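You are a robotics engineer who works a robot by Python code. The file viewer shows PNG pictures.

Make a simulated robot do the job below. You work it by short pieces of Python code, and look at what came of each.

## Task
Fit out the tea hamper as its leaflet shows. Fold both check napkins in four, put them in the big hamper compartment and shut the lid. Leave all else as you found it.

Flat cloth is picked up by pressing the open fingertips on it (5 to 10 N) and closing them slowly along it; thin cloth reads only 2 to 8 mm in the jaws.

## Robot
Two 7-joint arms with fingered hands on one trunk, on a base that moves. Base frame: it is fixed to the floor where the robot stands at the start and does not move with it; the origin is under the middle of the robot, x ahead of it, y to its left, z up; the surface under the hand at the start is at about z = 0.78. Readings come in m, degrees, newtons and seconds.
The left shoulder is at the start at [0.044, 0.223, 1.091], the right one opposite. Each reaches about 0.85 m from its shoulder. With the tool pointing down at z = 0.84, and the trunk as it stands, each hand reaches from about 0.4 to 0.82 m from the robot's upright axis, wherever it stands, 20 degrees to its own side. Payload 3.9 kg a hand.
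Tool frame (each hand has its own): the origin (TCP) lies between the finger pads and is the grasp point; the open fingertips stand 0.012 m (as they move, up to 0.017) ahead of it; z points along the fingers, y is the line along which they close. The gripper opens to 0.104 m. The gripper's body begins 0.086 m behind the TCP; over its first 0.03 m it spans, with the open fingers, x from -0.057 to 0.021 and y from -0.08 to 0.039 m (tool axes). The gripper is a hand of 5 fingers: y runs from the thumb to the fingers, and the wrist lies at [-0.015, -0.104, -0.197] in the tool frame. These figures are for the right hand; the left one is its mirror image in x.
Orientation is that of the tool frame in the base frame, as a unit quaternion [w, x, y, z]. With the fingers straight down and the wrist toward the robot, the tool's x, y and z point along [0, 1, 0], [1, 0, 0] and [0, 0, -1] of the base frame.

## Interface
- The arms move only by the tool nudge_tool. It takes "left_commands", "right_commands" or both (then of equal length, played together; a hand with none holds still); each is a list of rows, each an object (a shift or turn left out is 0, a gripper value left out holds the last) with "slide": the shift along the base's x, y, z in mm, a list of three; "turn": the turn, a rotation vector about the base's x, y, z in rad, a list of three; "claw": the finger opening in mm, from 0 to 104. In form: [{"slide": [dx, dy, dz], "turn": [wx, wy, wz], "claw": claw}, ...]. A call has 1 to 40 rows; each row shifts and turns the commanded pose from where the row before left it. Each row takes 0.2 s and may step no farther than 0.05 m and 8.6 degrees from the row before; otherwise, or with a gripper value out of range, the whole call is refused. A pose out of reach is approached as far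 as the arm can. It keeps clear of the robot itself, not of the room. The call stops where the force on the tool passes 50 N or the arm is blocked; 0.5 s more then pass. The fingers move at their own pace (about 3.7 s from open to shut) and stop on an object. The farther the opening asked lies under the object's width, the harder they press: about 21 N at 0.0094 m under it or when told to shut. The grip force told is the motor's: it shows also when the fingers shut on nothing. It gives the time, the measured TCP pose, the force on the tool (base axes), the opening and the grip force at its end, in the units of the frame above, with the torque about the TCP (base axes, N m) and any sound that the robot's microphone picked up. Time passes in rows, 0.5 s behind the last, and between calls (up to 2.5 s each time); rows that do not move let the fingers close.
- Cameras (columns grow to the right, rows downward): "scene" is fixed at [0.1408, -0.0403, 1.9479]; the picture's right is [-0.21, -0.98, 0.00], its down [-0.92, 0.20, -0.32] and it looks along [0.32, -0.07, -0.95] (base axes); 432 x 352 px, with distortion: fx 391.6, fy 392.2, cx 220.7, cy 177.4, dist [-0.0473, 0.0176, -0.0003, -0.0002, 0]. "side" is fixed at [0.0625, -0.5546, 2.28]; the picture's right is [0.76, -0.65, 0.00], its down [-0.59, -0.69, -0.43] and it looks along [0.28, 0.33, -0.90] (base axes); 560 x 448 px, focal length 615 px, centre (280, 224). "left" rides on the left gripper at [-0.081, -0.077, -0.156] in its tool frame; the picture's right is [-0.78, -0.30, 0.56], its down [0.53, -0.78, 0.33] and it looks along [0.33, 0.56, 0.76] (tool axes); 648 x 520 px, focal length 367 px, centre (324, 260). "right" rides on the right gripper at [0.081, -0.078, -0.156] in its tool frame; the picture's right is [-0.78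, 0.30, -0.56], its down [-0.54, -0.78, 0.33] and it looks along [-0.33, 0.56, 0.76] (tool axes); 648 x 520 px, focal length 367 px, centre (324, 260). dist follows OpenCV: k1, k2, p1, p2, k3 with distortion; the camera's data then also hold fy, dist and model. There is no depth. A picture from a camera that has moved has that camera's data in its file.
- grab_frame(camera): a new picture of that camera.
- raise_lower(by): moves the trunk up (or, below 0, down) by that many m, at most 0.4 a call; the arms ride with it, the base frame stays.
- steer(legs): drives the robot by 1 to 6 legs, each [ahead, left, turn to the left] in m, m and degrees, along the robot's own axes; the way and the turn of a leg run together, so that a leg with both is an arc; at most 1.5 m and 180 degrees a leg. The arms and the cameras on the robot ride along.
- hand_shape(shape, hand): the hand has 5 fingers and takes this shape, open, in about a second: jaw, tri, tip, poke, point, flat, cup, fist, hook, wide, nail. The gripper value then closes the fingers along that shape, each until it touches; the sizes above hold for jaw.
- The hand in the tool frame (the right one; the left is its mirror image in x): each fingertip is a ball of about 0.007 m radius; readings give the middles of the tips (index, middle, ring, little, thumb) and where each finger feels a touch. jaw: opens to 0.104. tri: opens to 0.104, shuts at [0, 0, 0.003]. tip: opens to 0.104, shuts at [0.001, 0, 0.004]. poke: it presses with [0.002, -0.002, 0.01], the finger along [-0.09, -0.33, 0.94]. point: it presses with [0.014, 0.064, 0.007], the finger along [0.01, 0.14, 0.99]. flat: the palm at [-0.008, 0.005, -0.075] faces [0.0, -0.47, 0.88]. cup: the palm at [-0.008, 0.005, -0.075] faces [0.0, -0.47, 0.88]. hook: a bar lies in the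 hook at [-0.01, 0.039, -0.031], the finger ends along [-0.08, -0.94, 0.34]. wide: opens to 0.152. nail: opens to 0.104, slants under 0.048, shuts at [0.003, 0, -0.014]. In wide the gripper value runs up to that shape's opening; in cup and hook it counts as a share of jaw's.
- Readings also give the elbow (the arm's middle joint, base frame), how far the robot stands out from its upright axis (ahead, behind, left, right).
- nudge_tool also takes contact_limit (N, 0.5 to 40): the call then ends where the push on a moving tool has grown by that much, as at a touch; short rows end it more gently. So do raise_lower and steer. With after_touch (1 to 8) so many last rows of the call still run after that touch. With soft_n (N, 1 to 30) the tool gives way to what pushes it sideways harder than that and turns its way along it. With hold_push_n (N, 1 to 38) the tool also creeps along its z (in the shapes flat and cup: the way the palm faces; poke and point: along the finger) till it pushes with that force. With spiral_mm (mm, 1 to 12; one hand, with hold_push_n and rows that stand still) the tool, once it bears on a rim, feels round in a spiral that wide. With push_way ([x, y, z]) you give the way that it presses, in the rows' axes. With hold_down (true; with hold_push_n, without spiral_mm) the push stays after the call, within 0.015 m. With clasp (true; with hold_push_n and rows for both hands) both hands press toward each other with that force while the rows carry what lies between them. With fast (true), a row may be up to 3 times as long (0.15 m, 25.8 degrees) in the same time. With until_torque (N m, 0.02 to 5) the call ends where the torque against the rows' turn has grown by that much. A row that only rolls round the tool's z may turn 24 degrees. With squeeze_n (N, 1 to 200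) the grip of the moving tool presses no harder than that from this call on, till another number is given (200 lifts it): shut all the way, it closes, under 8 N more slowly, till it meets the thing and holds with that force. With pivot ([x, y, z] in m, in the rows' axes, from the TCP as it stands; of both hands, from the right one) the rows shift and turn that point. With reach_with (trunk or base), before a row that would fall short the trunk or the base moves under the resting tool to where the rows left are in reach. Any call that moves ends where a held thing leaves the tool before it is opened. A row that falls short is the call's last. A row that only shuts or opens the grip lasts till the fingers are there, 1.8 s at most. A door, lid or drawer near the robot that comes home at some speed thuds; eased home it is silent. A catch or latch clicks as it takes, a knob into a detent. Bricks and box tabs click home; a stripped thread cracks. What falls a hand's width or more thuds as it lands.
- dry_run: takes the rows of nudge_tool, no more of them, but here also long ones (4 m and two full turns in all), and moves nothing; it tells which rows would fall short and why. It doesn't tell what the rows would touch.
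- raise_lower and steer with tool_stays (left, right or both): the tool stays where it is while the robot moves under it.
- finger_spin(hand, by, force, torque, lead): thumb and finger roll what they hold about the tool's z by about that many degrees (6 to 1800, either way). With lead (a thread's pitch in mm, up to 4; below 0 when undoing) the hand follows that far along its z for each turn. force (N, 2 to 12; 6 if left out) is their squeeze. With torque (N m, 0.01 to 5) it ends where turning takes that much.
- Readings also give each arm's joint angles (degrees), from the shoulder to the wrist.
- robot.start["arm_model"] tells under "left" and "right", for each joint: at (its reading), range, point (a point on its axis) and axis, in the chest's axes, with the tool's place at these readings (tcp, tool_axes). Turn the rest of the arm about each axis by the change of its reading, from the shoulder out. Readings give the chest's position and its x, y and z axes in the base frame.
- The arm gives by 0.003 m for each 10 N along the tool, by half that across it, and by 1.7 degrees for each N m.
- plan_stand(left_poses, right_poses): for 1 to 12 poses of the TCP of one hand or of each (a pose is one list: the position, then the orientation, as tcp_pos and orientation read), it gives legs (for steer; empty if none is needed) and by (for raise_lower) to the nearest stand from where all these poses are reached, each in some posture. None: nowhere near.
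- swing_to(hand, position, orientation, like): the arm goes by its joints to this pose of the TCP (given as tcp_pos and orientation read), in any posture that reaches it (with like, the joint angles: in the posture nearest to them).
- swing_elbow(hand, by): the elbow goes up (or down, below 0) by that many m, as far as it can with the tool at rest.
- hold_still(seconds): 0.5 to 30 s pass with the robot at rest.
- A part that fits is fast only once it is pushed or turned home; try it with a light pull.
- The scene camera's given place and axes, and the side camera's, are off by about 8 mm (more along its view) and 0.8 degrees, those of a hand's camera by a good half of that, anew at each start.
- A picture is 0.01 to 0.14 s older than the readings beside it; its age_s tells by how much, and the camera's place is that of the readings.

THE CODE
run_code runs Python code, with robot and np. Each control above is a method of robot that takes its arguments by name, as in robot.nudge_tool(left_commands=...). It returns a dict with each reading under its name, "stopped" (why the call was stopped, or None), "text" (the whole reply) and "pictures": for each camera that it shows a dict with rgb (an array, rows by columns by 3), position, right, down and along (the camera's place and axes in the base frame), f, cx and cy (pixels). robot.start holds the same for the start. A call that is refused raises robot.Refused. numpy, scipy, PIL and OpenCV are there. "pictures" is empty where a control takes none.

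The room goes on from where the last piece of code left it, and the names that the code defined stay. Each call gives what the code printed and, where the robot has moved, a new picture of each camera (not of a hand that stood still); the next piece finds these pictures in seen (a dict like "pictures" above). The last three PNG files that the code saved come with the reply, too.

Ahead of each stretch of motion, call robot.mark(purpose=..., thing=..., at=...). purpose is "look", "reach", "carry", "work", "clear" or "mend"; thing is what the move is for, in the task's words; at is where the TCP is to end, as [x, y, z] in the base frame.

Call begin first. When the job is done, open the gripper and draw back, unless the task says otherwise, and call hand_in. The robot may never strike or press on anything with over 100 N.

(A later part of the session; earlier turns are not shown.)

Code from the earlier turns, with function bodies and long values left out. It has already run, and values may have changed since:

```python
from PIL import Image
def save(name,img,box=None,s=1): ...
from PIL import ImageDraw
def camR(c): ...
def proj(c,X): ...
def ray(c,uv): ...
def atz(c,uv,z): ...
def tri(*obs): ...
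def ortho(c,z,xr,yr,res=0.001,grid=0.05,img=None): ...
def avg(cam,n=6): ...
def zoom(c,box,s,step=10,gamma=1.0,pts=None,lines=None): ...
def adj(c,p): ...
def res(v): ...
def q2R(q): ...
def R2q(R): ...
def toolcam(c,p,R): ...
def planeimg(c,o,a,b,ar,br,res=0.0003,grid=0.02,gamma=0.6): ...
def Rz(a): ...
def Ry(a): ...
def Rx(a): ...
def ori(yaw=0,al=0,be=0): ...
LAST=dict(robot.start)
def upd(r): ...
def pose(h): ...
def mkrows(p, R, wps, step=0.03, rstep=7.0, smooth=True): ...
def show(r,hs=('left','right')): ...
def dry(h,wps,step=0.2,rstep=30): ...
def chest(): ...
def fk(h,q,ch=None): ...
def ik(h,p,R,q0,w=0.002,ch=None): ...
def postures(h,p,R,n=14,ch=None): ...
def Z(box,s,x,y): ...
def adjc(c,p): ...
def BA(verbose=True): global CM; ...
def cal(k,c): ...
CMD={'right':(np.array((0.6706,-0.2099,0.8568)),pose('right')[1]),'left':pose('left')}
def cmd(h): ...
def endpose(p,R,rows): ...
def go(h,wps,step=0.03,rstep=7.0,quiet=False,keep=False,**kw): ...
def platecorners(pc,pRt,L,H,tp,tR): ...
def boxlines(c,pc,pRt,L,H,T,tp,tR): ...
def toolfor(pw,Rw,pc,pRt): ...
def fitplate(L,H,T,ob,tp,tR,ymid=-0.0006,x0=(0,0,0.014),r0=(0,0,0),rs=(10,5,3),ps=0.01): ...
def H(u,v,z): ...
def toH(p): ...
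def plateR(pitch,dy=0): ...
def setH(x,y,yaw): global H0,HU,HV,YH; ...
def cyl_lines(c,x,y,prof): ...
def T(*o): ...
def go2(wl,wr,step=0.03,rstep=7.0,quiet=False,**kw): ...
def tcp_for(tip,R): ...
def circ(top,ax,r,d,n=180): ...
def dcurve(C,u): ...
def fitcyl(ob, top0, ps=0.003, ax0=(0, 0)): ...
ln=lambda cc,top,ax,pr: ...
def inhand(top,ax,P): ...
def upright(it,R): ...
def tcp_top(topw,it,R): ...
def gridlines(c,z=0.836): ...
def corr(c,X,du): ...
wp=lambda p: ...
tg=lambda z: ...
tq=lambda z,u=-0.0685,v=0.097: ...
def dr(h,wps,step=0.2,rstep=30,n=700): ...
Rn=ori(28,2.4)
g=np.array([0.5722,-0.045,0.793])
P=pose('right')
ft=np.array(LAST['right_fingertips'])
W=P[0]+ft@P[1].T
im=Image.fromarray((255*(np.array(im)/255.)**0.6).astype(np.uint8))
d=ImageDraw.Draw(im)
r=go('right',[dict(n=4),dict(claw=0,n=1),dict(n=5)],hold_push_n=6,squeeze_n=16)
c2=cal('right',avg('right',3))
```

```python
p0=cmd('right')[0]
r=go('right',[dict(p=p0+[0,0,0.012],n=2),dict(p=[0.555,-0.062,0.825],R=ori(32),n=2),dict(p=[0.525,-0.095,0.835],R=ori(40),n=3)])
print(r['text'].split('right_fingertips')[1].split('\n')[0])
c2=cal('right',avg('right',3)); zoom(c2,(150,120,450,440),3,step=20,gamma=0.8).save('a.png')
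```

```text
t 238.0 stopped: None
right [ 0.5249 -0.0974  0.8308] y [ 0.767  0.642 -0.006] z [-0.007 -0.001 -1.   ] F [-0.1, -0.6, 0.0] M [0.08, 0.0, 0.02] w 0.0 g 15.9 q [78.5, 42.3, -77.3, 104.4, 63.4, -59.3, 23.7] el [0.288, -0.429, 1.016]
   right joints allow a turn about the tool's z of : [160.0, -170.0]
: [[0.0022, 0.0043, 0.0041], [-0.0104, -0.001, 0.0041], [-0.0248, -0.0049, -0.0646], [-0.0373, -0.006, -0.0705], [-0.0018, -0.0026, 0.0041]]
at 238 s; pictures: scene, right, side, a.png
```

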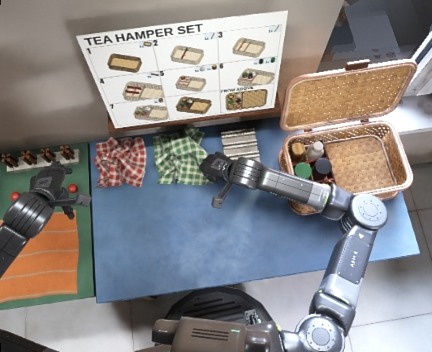

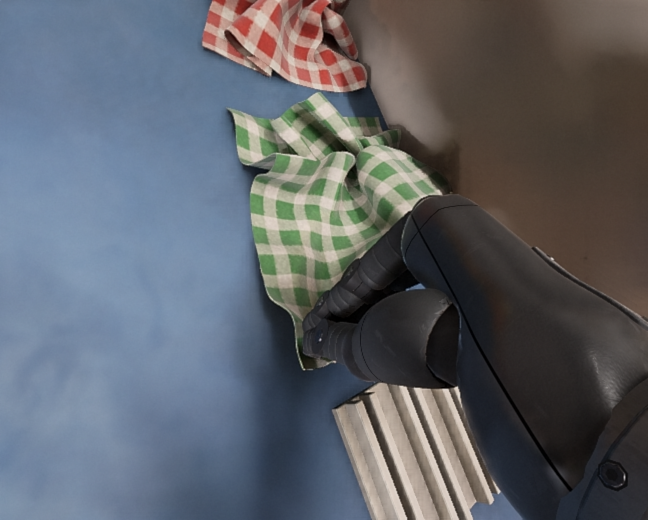

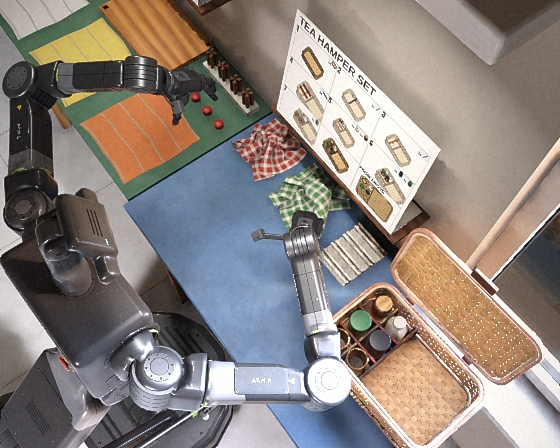

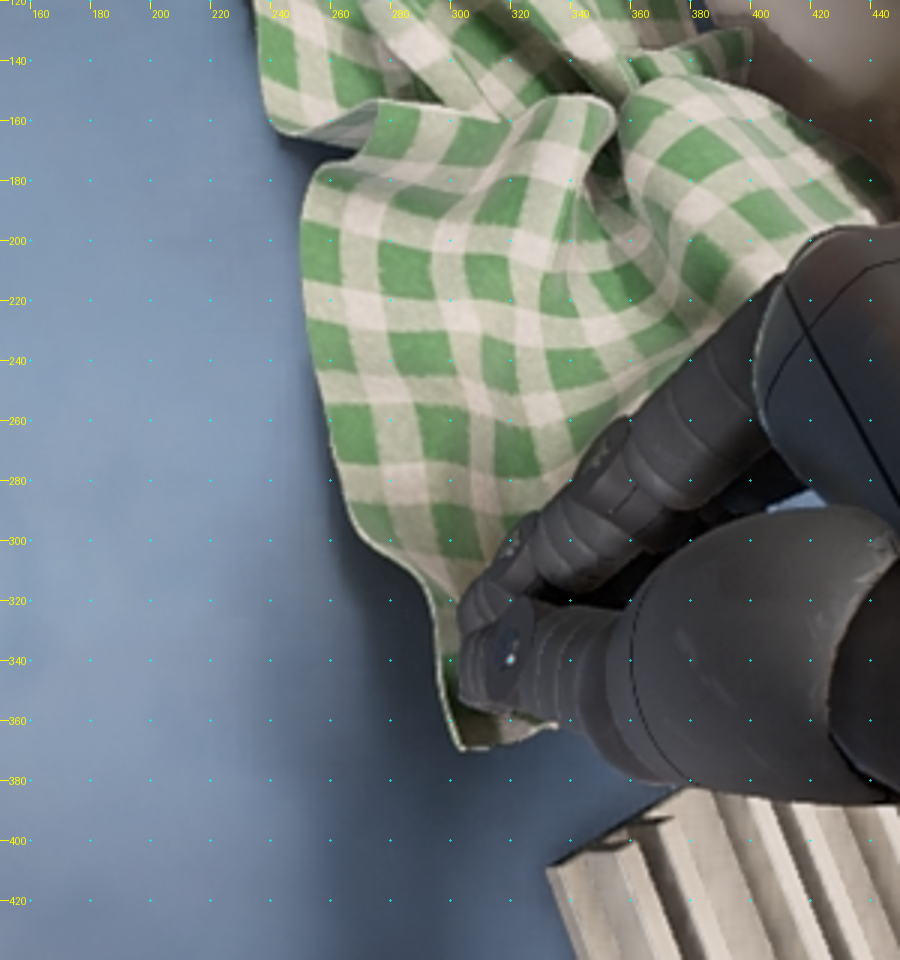

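```python
l2=cal('left',avg('left',4)); s2=cal('side',avg('side',6))
a=zoom(c2,(215,85,335,185),7,step=10); b=zoom(l2,(560,110,648,230),6,step=10)
o=Image.new('RGB',(1400,720)); o.paste(a,(0,0)); o.paste(b,(850,0)); o.save('a.png')
ortho(c2,0.784,(0.50,0.76),(-0.13,0.13),res=0.00025,grid=0.02).save('b.png')
```

```text
at 238 s; pictures: a.png, b.png
```

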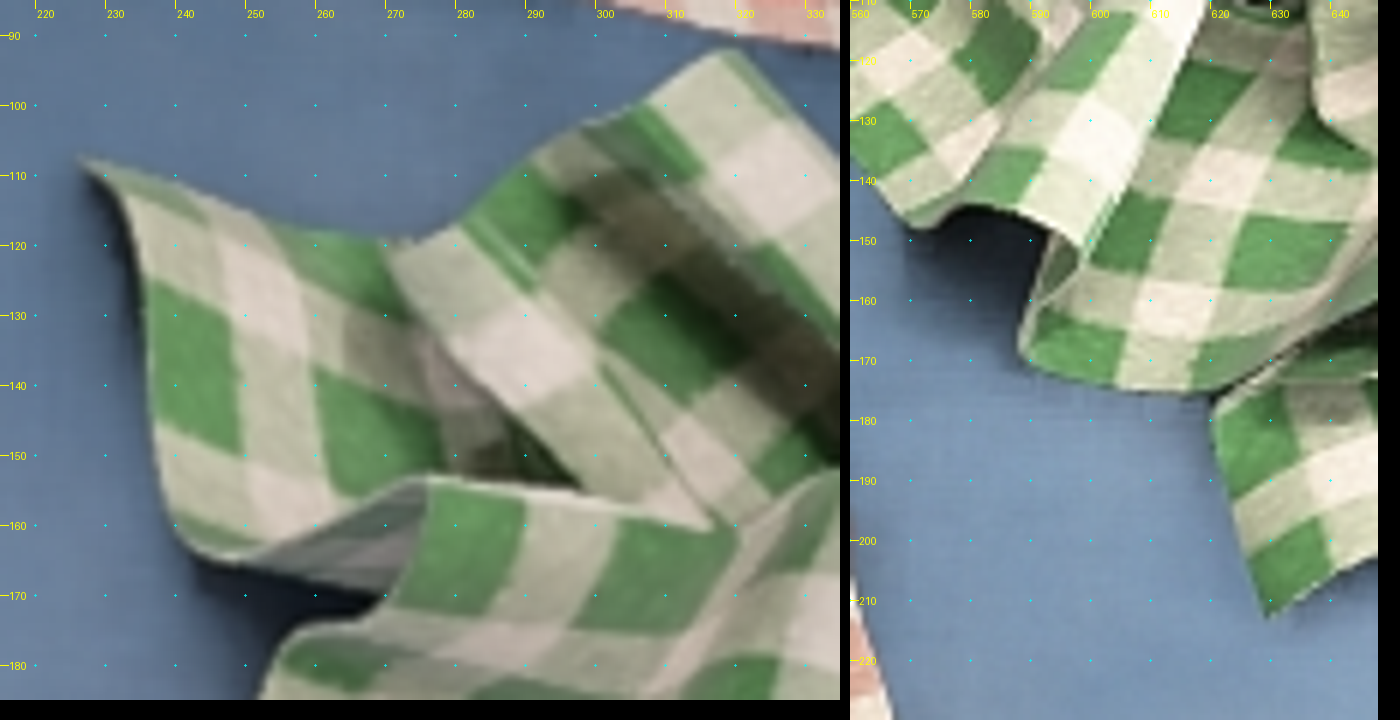

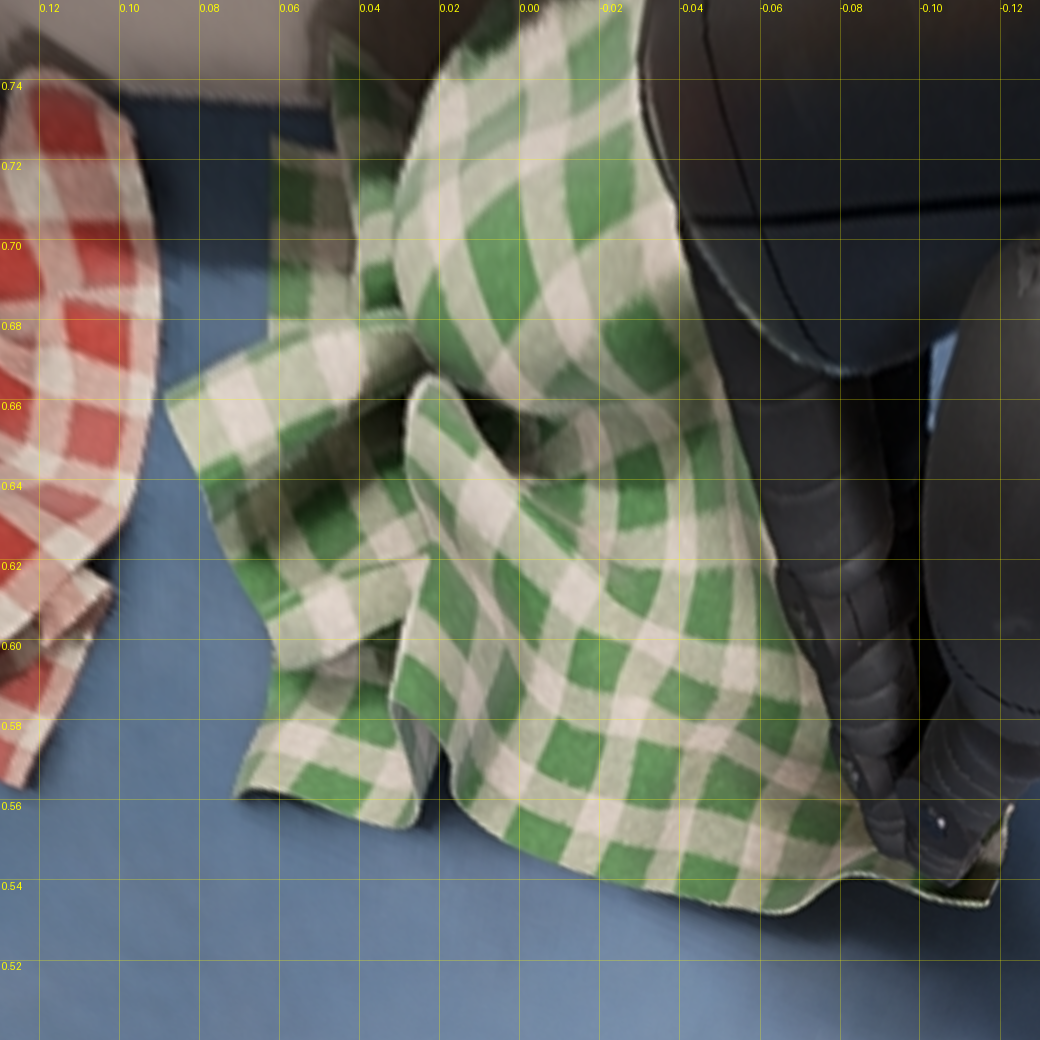

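```python
robot.mark(purpose='reach',thing='green check napkin',at=[0.572,0.054,0.793])
r=go2([dict(p=[0.525,0.15,0.92],R=ori(-32),claw=28,n=6),dict(p=[0.560,0.064,0.84],R=ori(-52),n=6)],
      [dict(p=[0.508,-0.128,0.825],R=ori(45),n=5)])
print(r['text'].split('left_fingertips')[1].split('\n')[0])
l2=cal('left',avg('left',4)); c2=cal('right',avg('right',3))
a=ortho(l2,0.784,(0.50,0.68),(-0.05,0.13),res=0.00025,grid=0.02); b=ortho(c2,0.784,(0.50,0.68),(-0.05,0.13),res=0.00025,grid=0.02)
o=Image.new('RGB',(1450,720)); o.paste(a,(0,0)); o.paste(b,(730,0)); o.save('a.png')
```

```text
t 241.0 stopped: None
left [0.5588 0.0643 0.8413] y [ 0.616 -0.788 -0.001] z [ 0.001  0.003 -1.   ] F [-0.9, 0.1, 0.7] M [0.03, -0.1, 0.04] w 0.0279 g 0.0 q [83.0, 34.7, -79.5, 91.6, 76.0, -56.0, 4.3] el [0.317, 0.394, 1.029]
right [ 0.508  -0.131   0.8212] y [ 0.706  0.708 -0.004] z [-0.003 -0.003 -1.   ] F [-0.1, -0.6, -0.2] M [0.11, -0.02, 0.02] w 0.0 g 3.3 q [76.5, 48.8, -76.9, 107.2, 68.4, -55.8, 14.0] el [0.261, -0.457, 1.016]
   left joints allow a turn about the tool's z of : [100.0, -180.0]
   right joints allow a turn about the tool's z of : [150.0, -170.0]
: [[-0.0067, 0.0208, 0.0042], [0.0106, 0.021, 0.0048], [0.0273, 0.0212, 0.0001], [0.0419, 0.0242, -0.0118], [0.0, -0.0222, 0.0026]]
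at 241 s; pictures: scene, right, left, side, a.png
```

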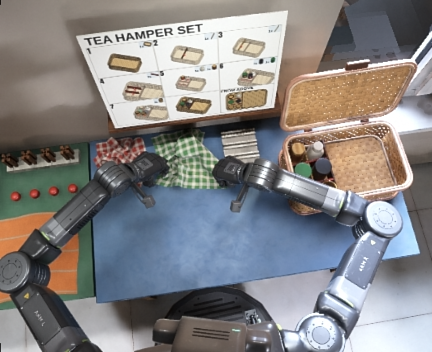

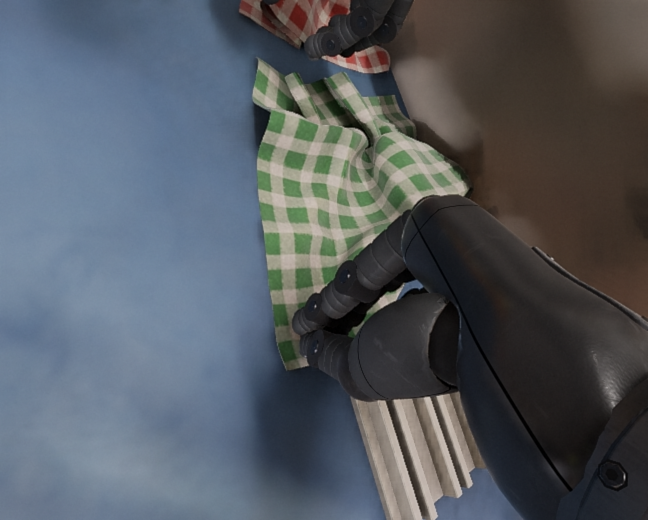

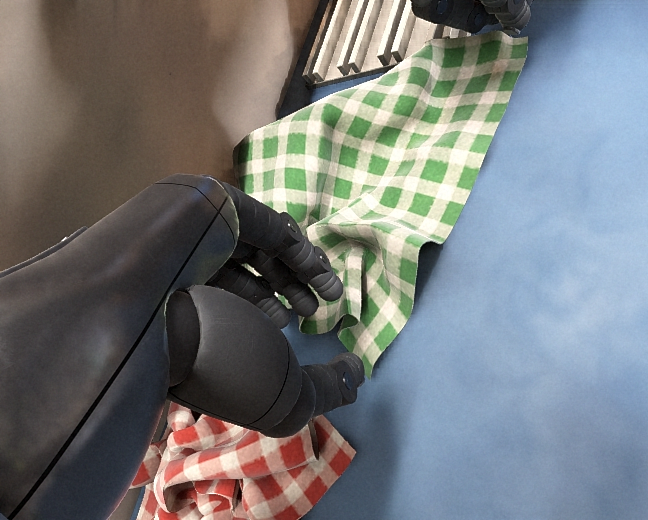

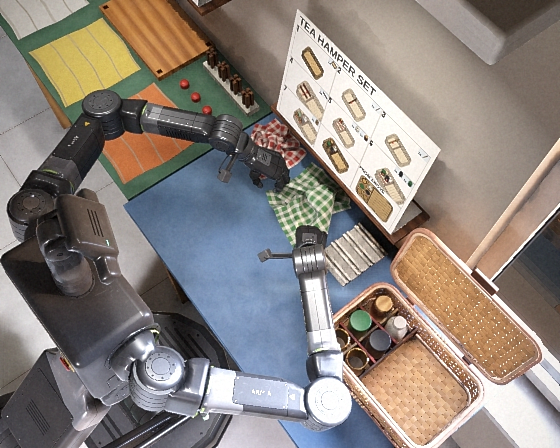

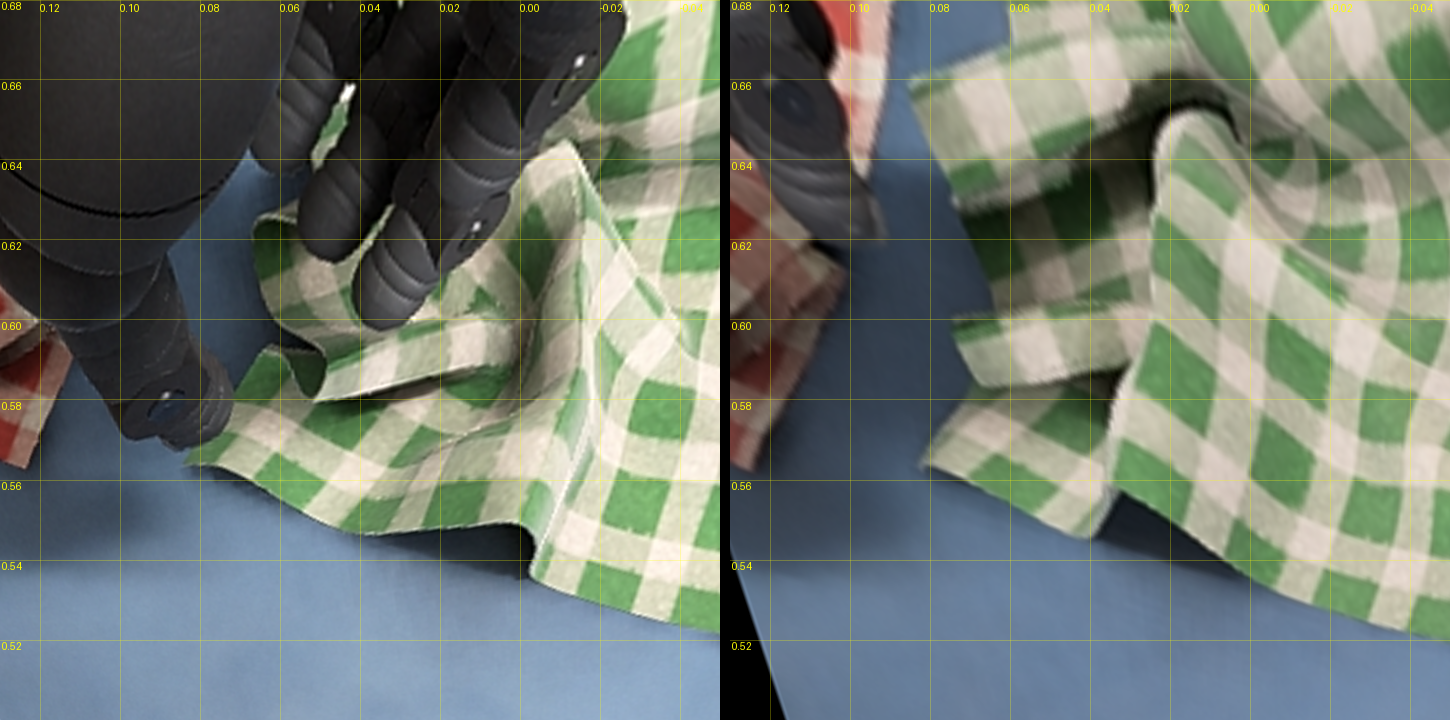

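```python
print(r['text'])
a=zoom(c2,(250,270,380,400),5,step=20,gamma=0.7); b=zoom(l2,(420,0,560,100),5,step=20,gamma=0.8)
o=Image.new('RGB',(1360,650)); o.paste(a,(0,0)); o.paste(b,(660,0)); o.save('a.png')
print(tri((c2,np.array([286,370.])),(l2,np.array([528,37.]))))
```

```text
clock: 241.0
left_tcp_pos: [0.5588, 0.0643, 0.8413]
left_orientation: [-0.001, 0.946, 0.326, 0.001]
left_wrist_force: [-0.9, 0.1, 0.7]
left_moment: [0.03, -0.1, 0.04]
left_width: 0.0279
left_grasp_force: 0.0
left_shape: jaw
left_fingertips: [[-0.0067, 0.0208, 0.0042], [0.0106, 0.021, 0.0048], [0.0273, 0.0212, 0.0001], [0.0419, 0.0242, -0.0118], [0.0, -0.0222, 0.0026]]
left_joint angles: [83.0, 34.7, -79.5, 91.6, 76.0, -56.0, 4.3]
left_elbow: [0.317, 0.394, 1.029]
right_tcp_pos: [0.508, -0.131, 0.8212]
right_orientation: [-0.001, 0.382, 0.924, -0.002]
right_wrist_force: [-0.1, -0.6, -0.2]
right_moment: [0.11, -0.02, 0.02]
right_width: 0.0
right_grasp_force: 3.3
right_shape: tri
right_fingertips: [[0.0095, 0.001, 0.0041], [-0.0092, 0.0023, 0.0031], [-0.0254, -0.0072, -0.0595], [-0.0358, -0.0068, -0.0636], [0.0001, -0.006, 0.0019]]
right_joint angles: [76.5, 48.8, -76.9, 107.2, 68.4, -55.8, 14.0]
right_elbow: [0.261, -0.457, 1.016]
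left joints allow a turn about the tool's z of: [100.0, -180.0]
right joints allow a turn about the tool's z of: [150.0, -170.0]
trunk travel left (down, up): [-0.212, 0.18]
robot x, y, heading: [-0.0006, -0.0012, -0.1]
stands out: [0.63, 0.41, 0.47, 0.53]
chest position: [0.0058, -0.0003, 1.0954]
chest axes: [[0.993, 0.0001, -0.1181], [-0.0001, 1.0, 0.0003], [0.1181, -0.0003, 0.993]]
(array([ 0.5047, -0.145 ,  0.782 ]), [[2.4, -0.2], [2.1, 0.7]])
at 241 s; pictures: a.png
```

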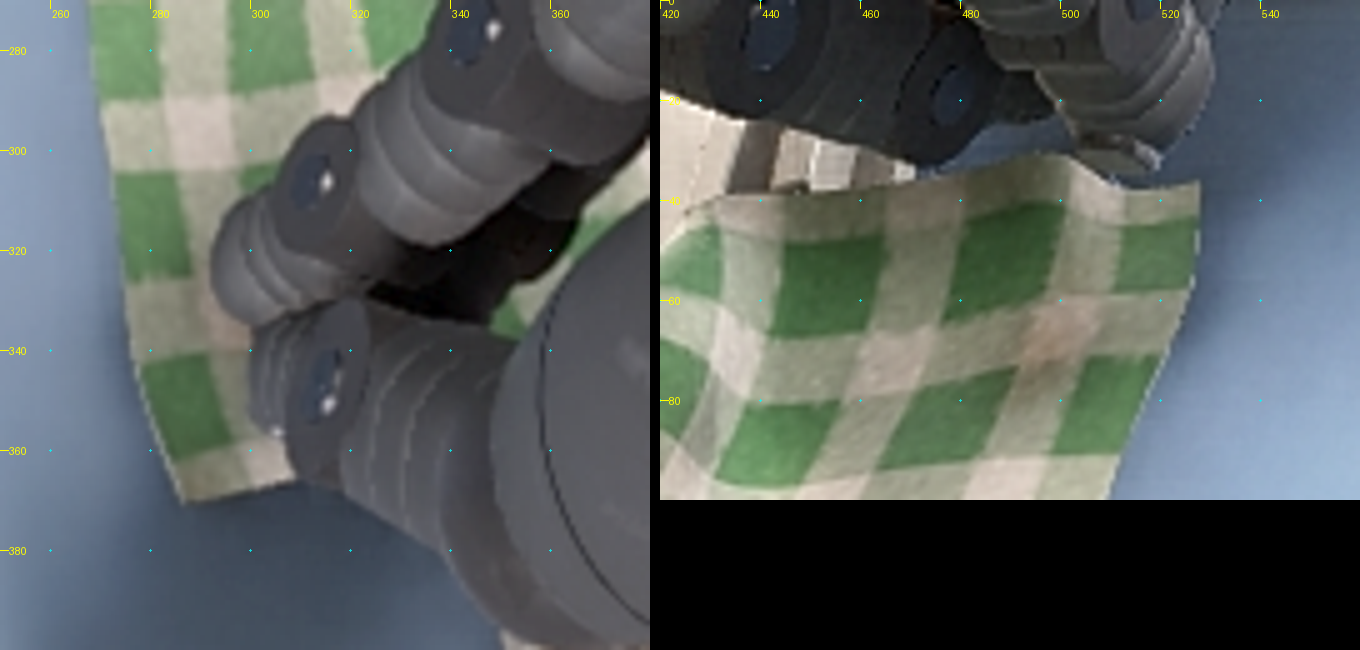

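```python
print(atz(c2,np.array([286.5,370.5]),0.783),atz(l2,np.array([528,36.]),0.783))
robot.mark(purpose='mend',thing='green check napkin',at=[0.519,-0.120,0.793])
r=upd(robot.hand_shape(shape='jaw',hand='right')); show(r,('right',))
c2=cal('right',avg('right',3)); l2=cal('left',avg('left',3))
a=ortho(l2,0.783,(0.47,0.65),(-0.20,-0.02),res=0.00025,grid=0.02); b=ortho(c2,0.783,(0.47,0.65),(-0.20,-0.02),res=0.00025,grid=0.02)
o=Image.new('RGB',(1450,720)); o.paste(a,(0,0)); o.paste(b,(730,0)); o.save('a.png')
```

```text
[ 0.5029 -0.1448  0.783 ] [ 0.5059 -0.1458  0.783 ]
t 241.9 stopped: None
right [ 0.5083 -0.1312  0.8209] y [ 0.706  0.708 -0.006] z [-0.004 -0.005 -1.   ] F [-0.1, -0.7, -0.2] M [0.12, -0.02, 0.02] w 0.0961 g 0.1 q [76.5, 48.8, -76.9, 107.1, 68.4, -55.8, 14.0] el [0.262, -0.457, 1.016]
at 242 s; pictures: scene, right, side, a.png
```

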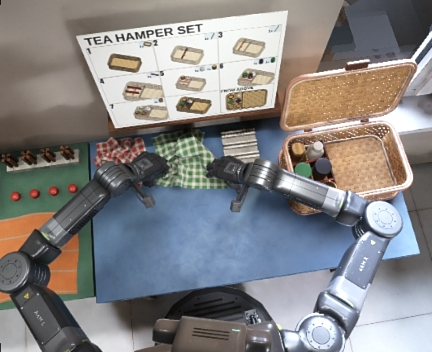

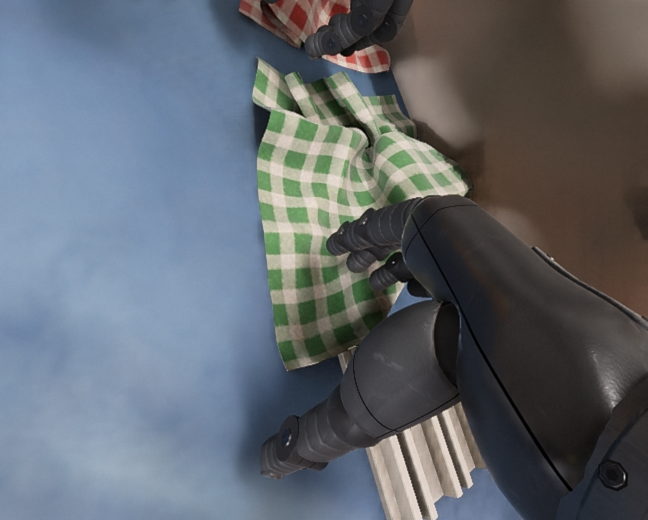

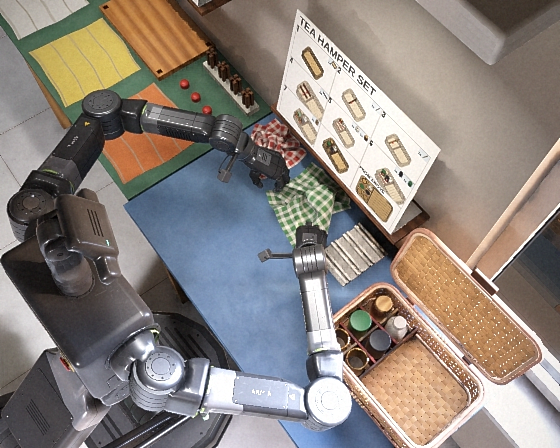

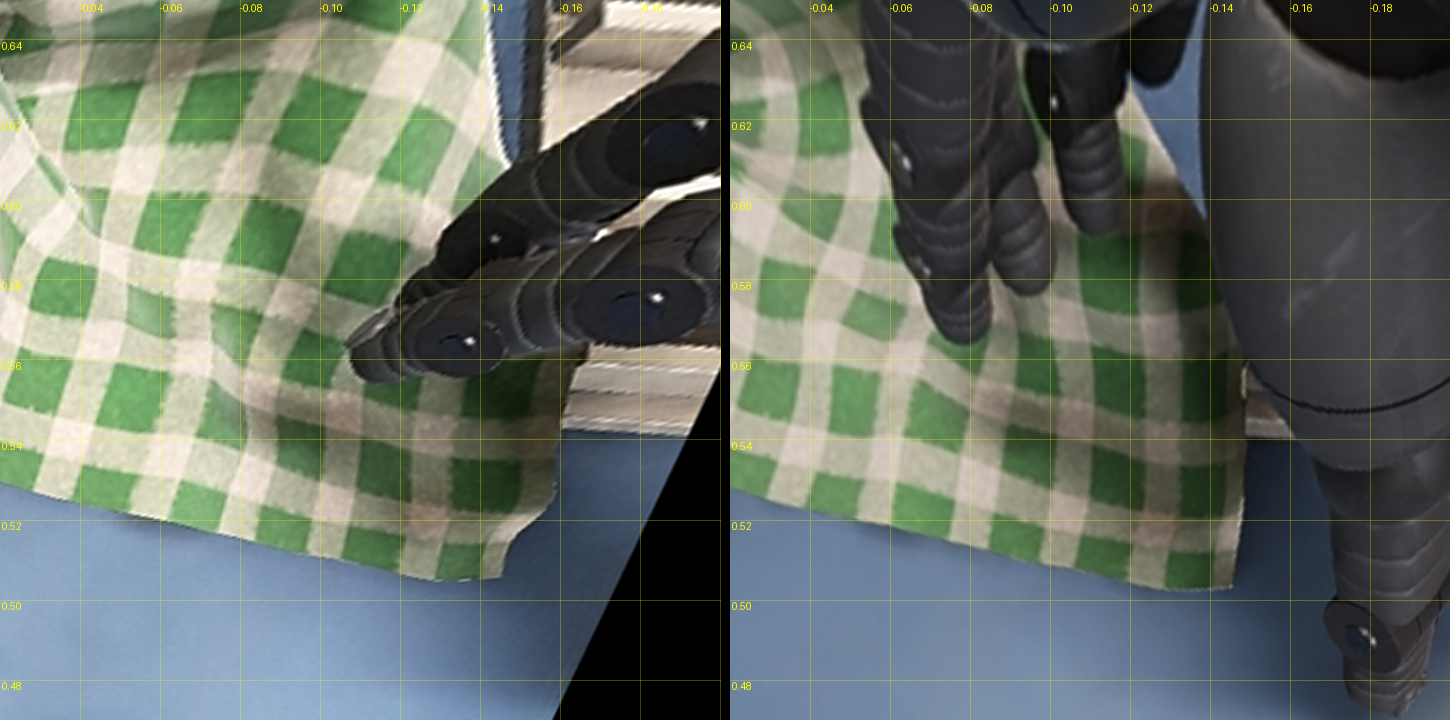

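```python
CMD['right']=pose('right'); CMD['left']=pose('left')
gr=np.array([0.5185,-0.1175,0.7955]); gl=np.array([0.564,0.056,0.7955]); Rr=ori(68,2.4); Rl=ori(-95,2.4)
robot.mark(purpose='reach',thing='green check napkin',at=[float(x) for x in gl])
r=go2([dict(p=gl+[-0.004,0.006,0.022],R=Rl,n=8),dict(p=gl+[0,0,0.006],n=3),dict(p=gl,n=2)],
      [dict(p=gr+[-0.003,-0.005,0.02],R=Rr,claw=28,n=8),dict(p=gr+[0,0,0.007],n=3),dict(p=gr,n=2)])
c2=cal('right',avg('right',3)); l2=cal('left',avg('left',3))
a=zoom(l2,(248,220,448,420),3.5,step=20,gamma=0.8); b=zoom(c2,(200,220,400,420),3.5,step=20,gamma=0.8)
o=Image.new('RGB',(1410,700)); o.paste(a,(0,0)); o.paste(b,(710,0)); o.save('a.png')
```

```text
t 245.9 stopped: None
left [0.5636 0.0561 0.7952] y [-0.086 -0.996  0.04 ] z [-0.01  -0.04  -0.999] F [-1.1, 0.4, 1.4] M [0.05, -0.17, 0.08] w 0.0279 g 0.0 q [77.3, 23.5, -72.6, 63.9, 104.6, -70.5, -63.3] el [0.336, 0.336, 0.995]
right [ 0.518  -0.117   0.7948] y [0.377 0.925 0.043] z [ 0.016  0.04  -0.999] F [-0.2, -0.6, -0.1] M [0.08, -0.03, -0.02] w 0.026 g 0.0 q [74.1, 44.9, -76.5, 95.1, 89.5, -51.8, -25.0] el [0.272, -0.44, 1.001]
   left joints allow a turn about the tool's z of : [40.0, -220.0]
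   right joints allow a turn about the tool's z of : [180.0, -150.0]
at 246 s; pictures: scene, right, left, side, a.png
```

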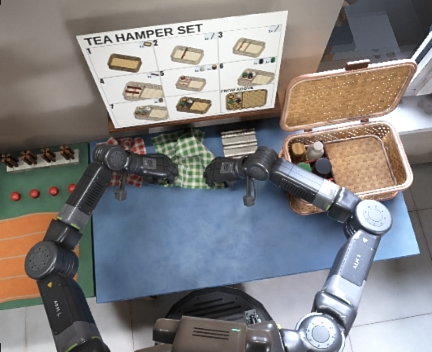

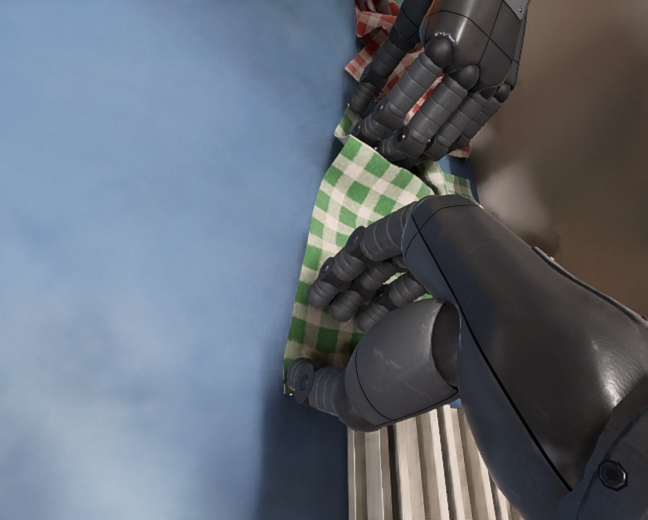

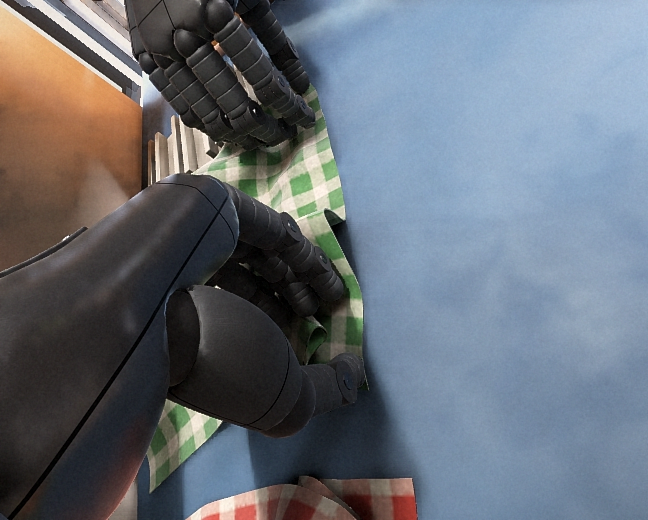

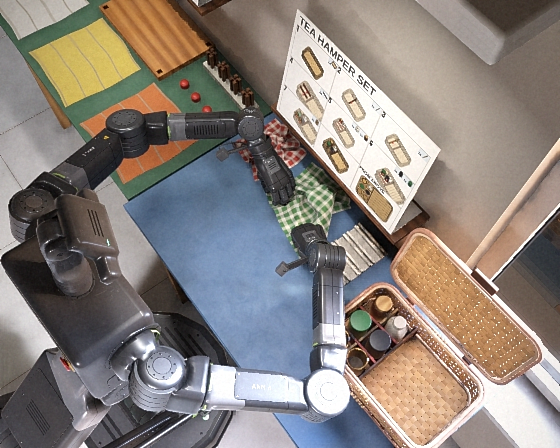

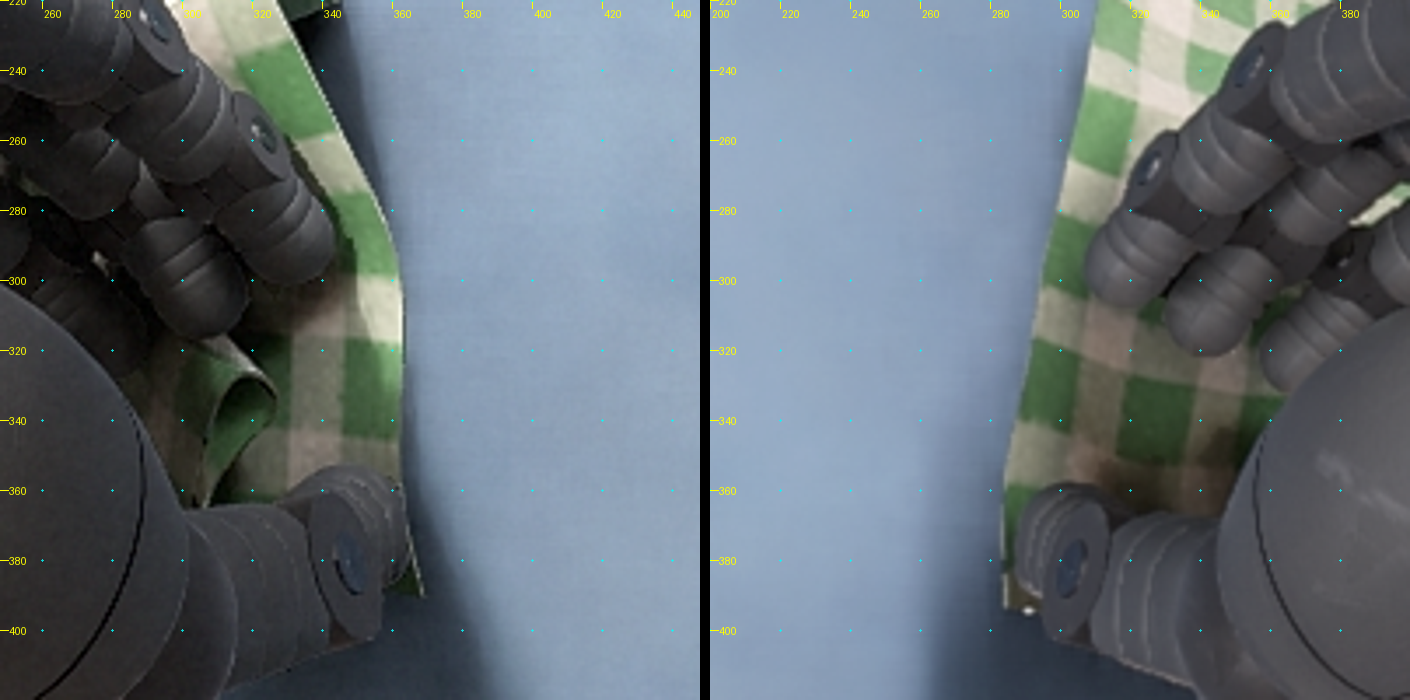

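```python
robot.mark(purpose='work',thing='green check napkin',at=[0.564,0.056,0.792])
w=[dict(n=5),dict(claw=0,n=1),dict(n=6)]
r=go2(w,w,hold_push_n=7,squeeze_n=200)
for h in('left','right'): print(r['text'].split(h+'_fingertips')[1].split('\n')[0])
def both(n=3,box=(200,230,400,430),s=3.5,g=0.8,name='a.png'):
    c=cal('right',avg('right',n)); l=cal('left',avg('left',n))
    a=zoom(l,(648-box[2],box[1],648-box[0],box[3]),s,step=20,gamma=g); b=zoom(c,box,s,step=20,gamma=g)
    o=Image.new('RGB',(2*a.width+10,a.height)); o.paste(a,(0,0)); o.paste(b,(a.width+10,0)); o.save(name); return l,c
l2,c2=both()
```

```text
t 250.9 stopped: None
left [0.5641 0.0552 0.7922] y [-0.086 -0.995  0.046] z [-0.006 -0.046 -0.999] F [-0.8, 0.3, 7.0] M [0.0, -0.01, 0.01] w 0.0 g 21.4 q [76.8, 23.2, -72.2, 63.1, 104.5, -70.3, -64.0] el [0.336, 0.335, 0.992]
right [ 0.5187 -0.1156  0.7924] y [0.377 0.925 0.047] z [ 0.021  0.043 -0.999] F [-1.1, -1.7, 6.6] M [0.02, -0.01, -0.01] w 0.0 g 21.0 q [73.7, 44.4, -76.4, 94.5, 89.3, -51.5, -25.3] el [0.273, -0.439, 0.999]
   left_mean force : [-0.5, 0.85, 6.04]
   right_mean force : [-0.93, -1.58, 6.31]
   left joints allow a turn about the tool's z of : [40.0, -220.0]
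   right joints allow a turn about the tool's z of : [180.0, -150.0]
: [[-0.006, 0.0044, 0.0044], [0.0103, -0.0013, 0.0036], [0.0283, 0.0002, 0.0013], [0.0421, 0.0023, -0.0123], [0.0011, -0.0012, 0.0024]]
: [[0.0058, 0.0011, 0.0041], [-0.0095, -0.0013, 0.0035], [-0.0286, 0.0006, 0.0], [-0.0423, 0.0017, -0.0123], [-0.0008, -0.0038, 0.0024]]
at 251 s; pictures: scene, right, left, side, a.png
```

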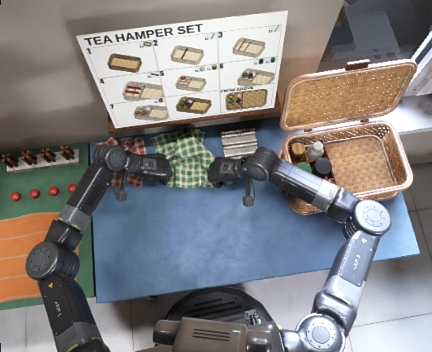

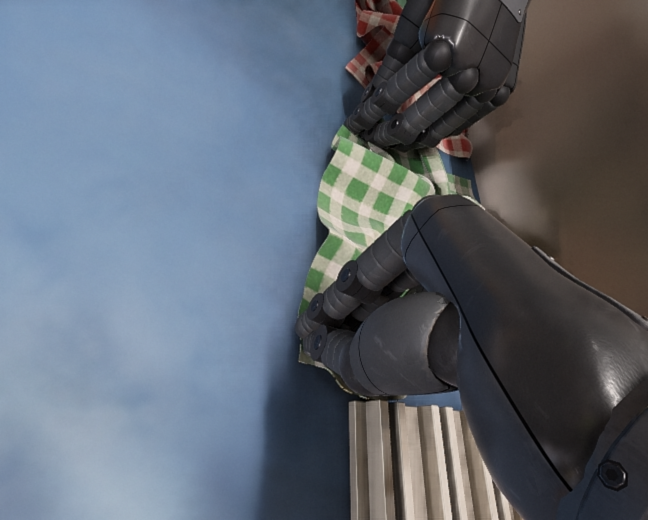

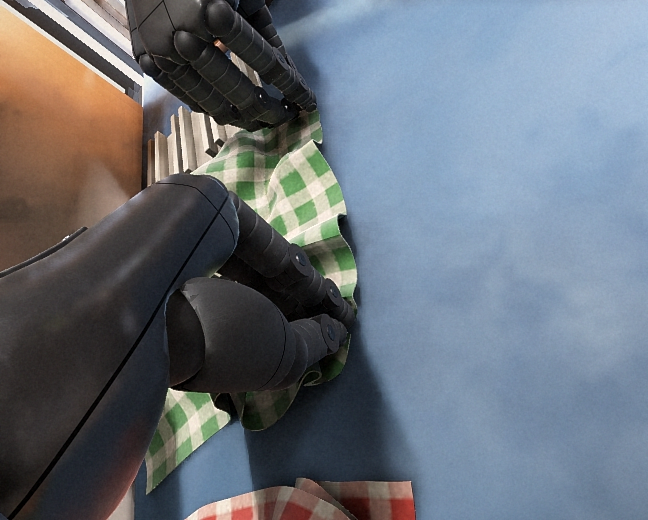

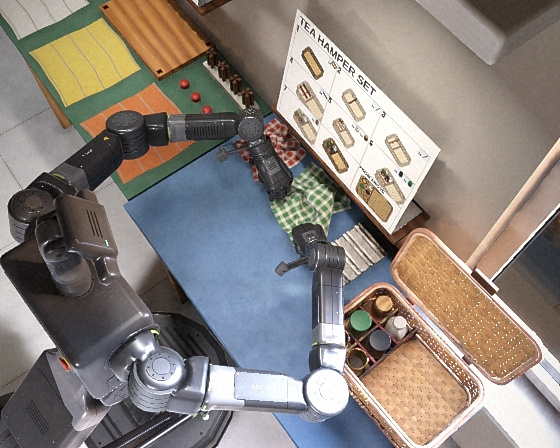

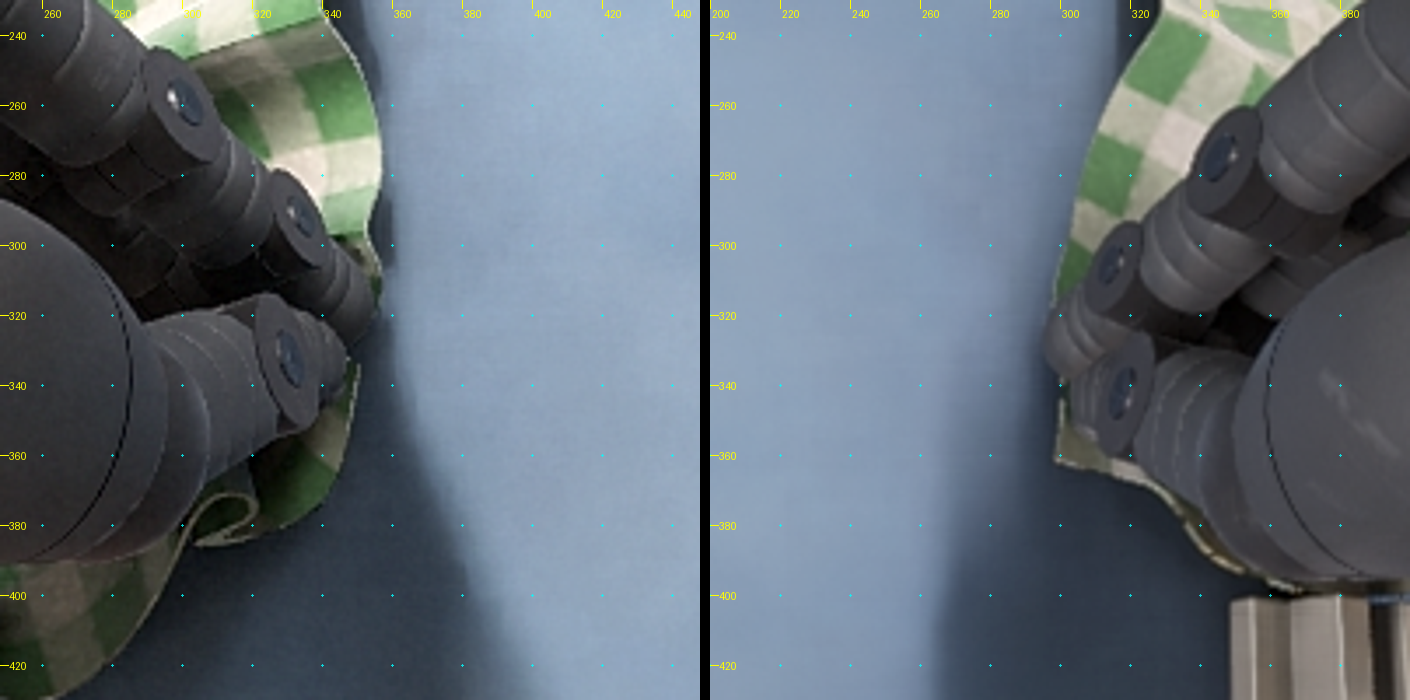

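```python
pl,pr=cmd('left')[0],cmd('right')[0]
robot.mark(purpose='work',thing='green check napkin',at=[0.36,0.08,1.06])
r=go2([dict(p=pl+[0,0,0.016],n=2),dict(p=[0.535,0.062,0.835],R=ori(-86),n=3),dict(p=[0.485,0.072,0.87],R=ori(-76),n=3)],
      [dict(p=pr+[0,0,0.016],n=2),dict(p=[0.505,-0.113,0.835],R=ori(69),n=3),dict(p=[0.475,-0.108,0.87],R=ori(70),n=3)])
for h in('left','right'): print(r['text'].split(h+'_fingertips')[1].split('\n')[0])
l2,c2=both(box=(200,130,420,430),s=3)
```

```text
t 253.0 stopped: None
left [0.4844 0.0726 0.8663] y [ 0.238 -0.971 -0.002] z [ 0.004  0.002 -1.   ] F [-0.4, -0.1, 0.9] M [0.09, -0.06, 0.01] w 0.0 g 3.5 q [81.6, 40.7, -74.5, 101.1, 91.7, -62.4, -20.4] el [0.297, 0.422, 1.029]
right [ 0.4745 -0.1087  0.8662] y [ 0.343  0.939 -0.004] z [-0.003 -0.004 -1.   ] F [-0.4, -0.3, -0.3] M [0.06, -0.06, -0.04] w 0.0 g 3.5 q [80.7, 47.6, -74.0, 106.5, 89.8, -61.0, -15.0] el [0.271, -0.452, 1.032]
   left joints allow a turn about the tool's z of : [150.0, -180.0]
   right joints allow a turn about the tool's z of : [170.0, -160.0]
: [[-0.0066, 0.0045, 0.0042], [0.0103, 0.0025, 0.0037], [0.0279, 0.0047, 0.0005], [0.0418, 0.0071, -0.0118], [0.0017, -0.0019, 0.0021]]
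: [[0.0058, 0.0011, 0.0041], [-0.011, 0.0031, 0.0032], [-0.0286, 0.0043, 0.0006], [-0.0417, 0.0065, -0.012], [-0.002, -0.0078, 0.0032]]
at 257 s; pictures: scene, right, left, side, a.png
```

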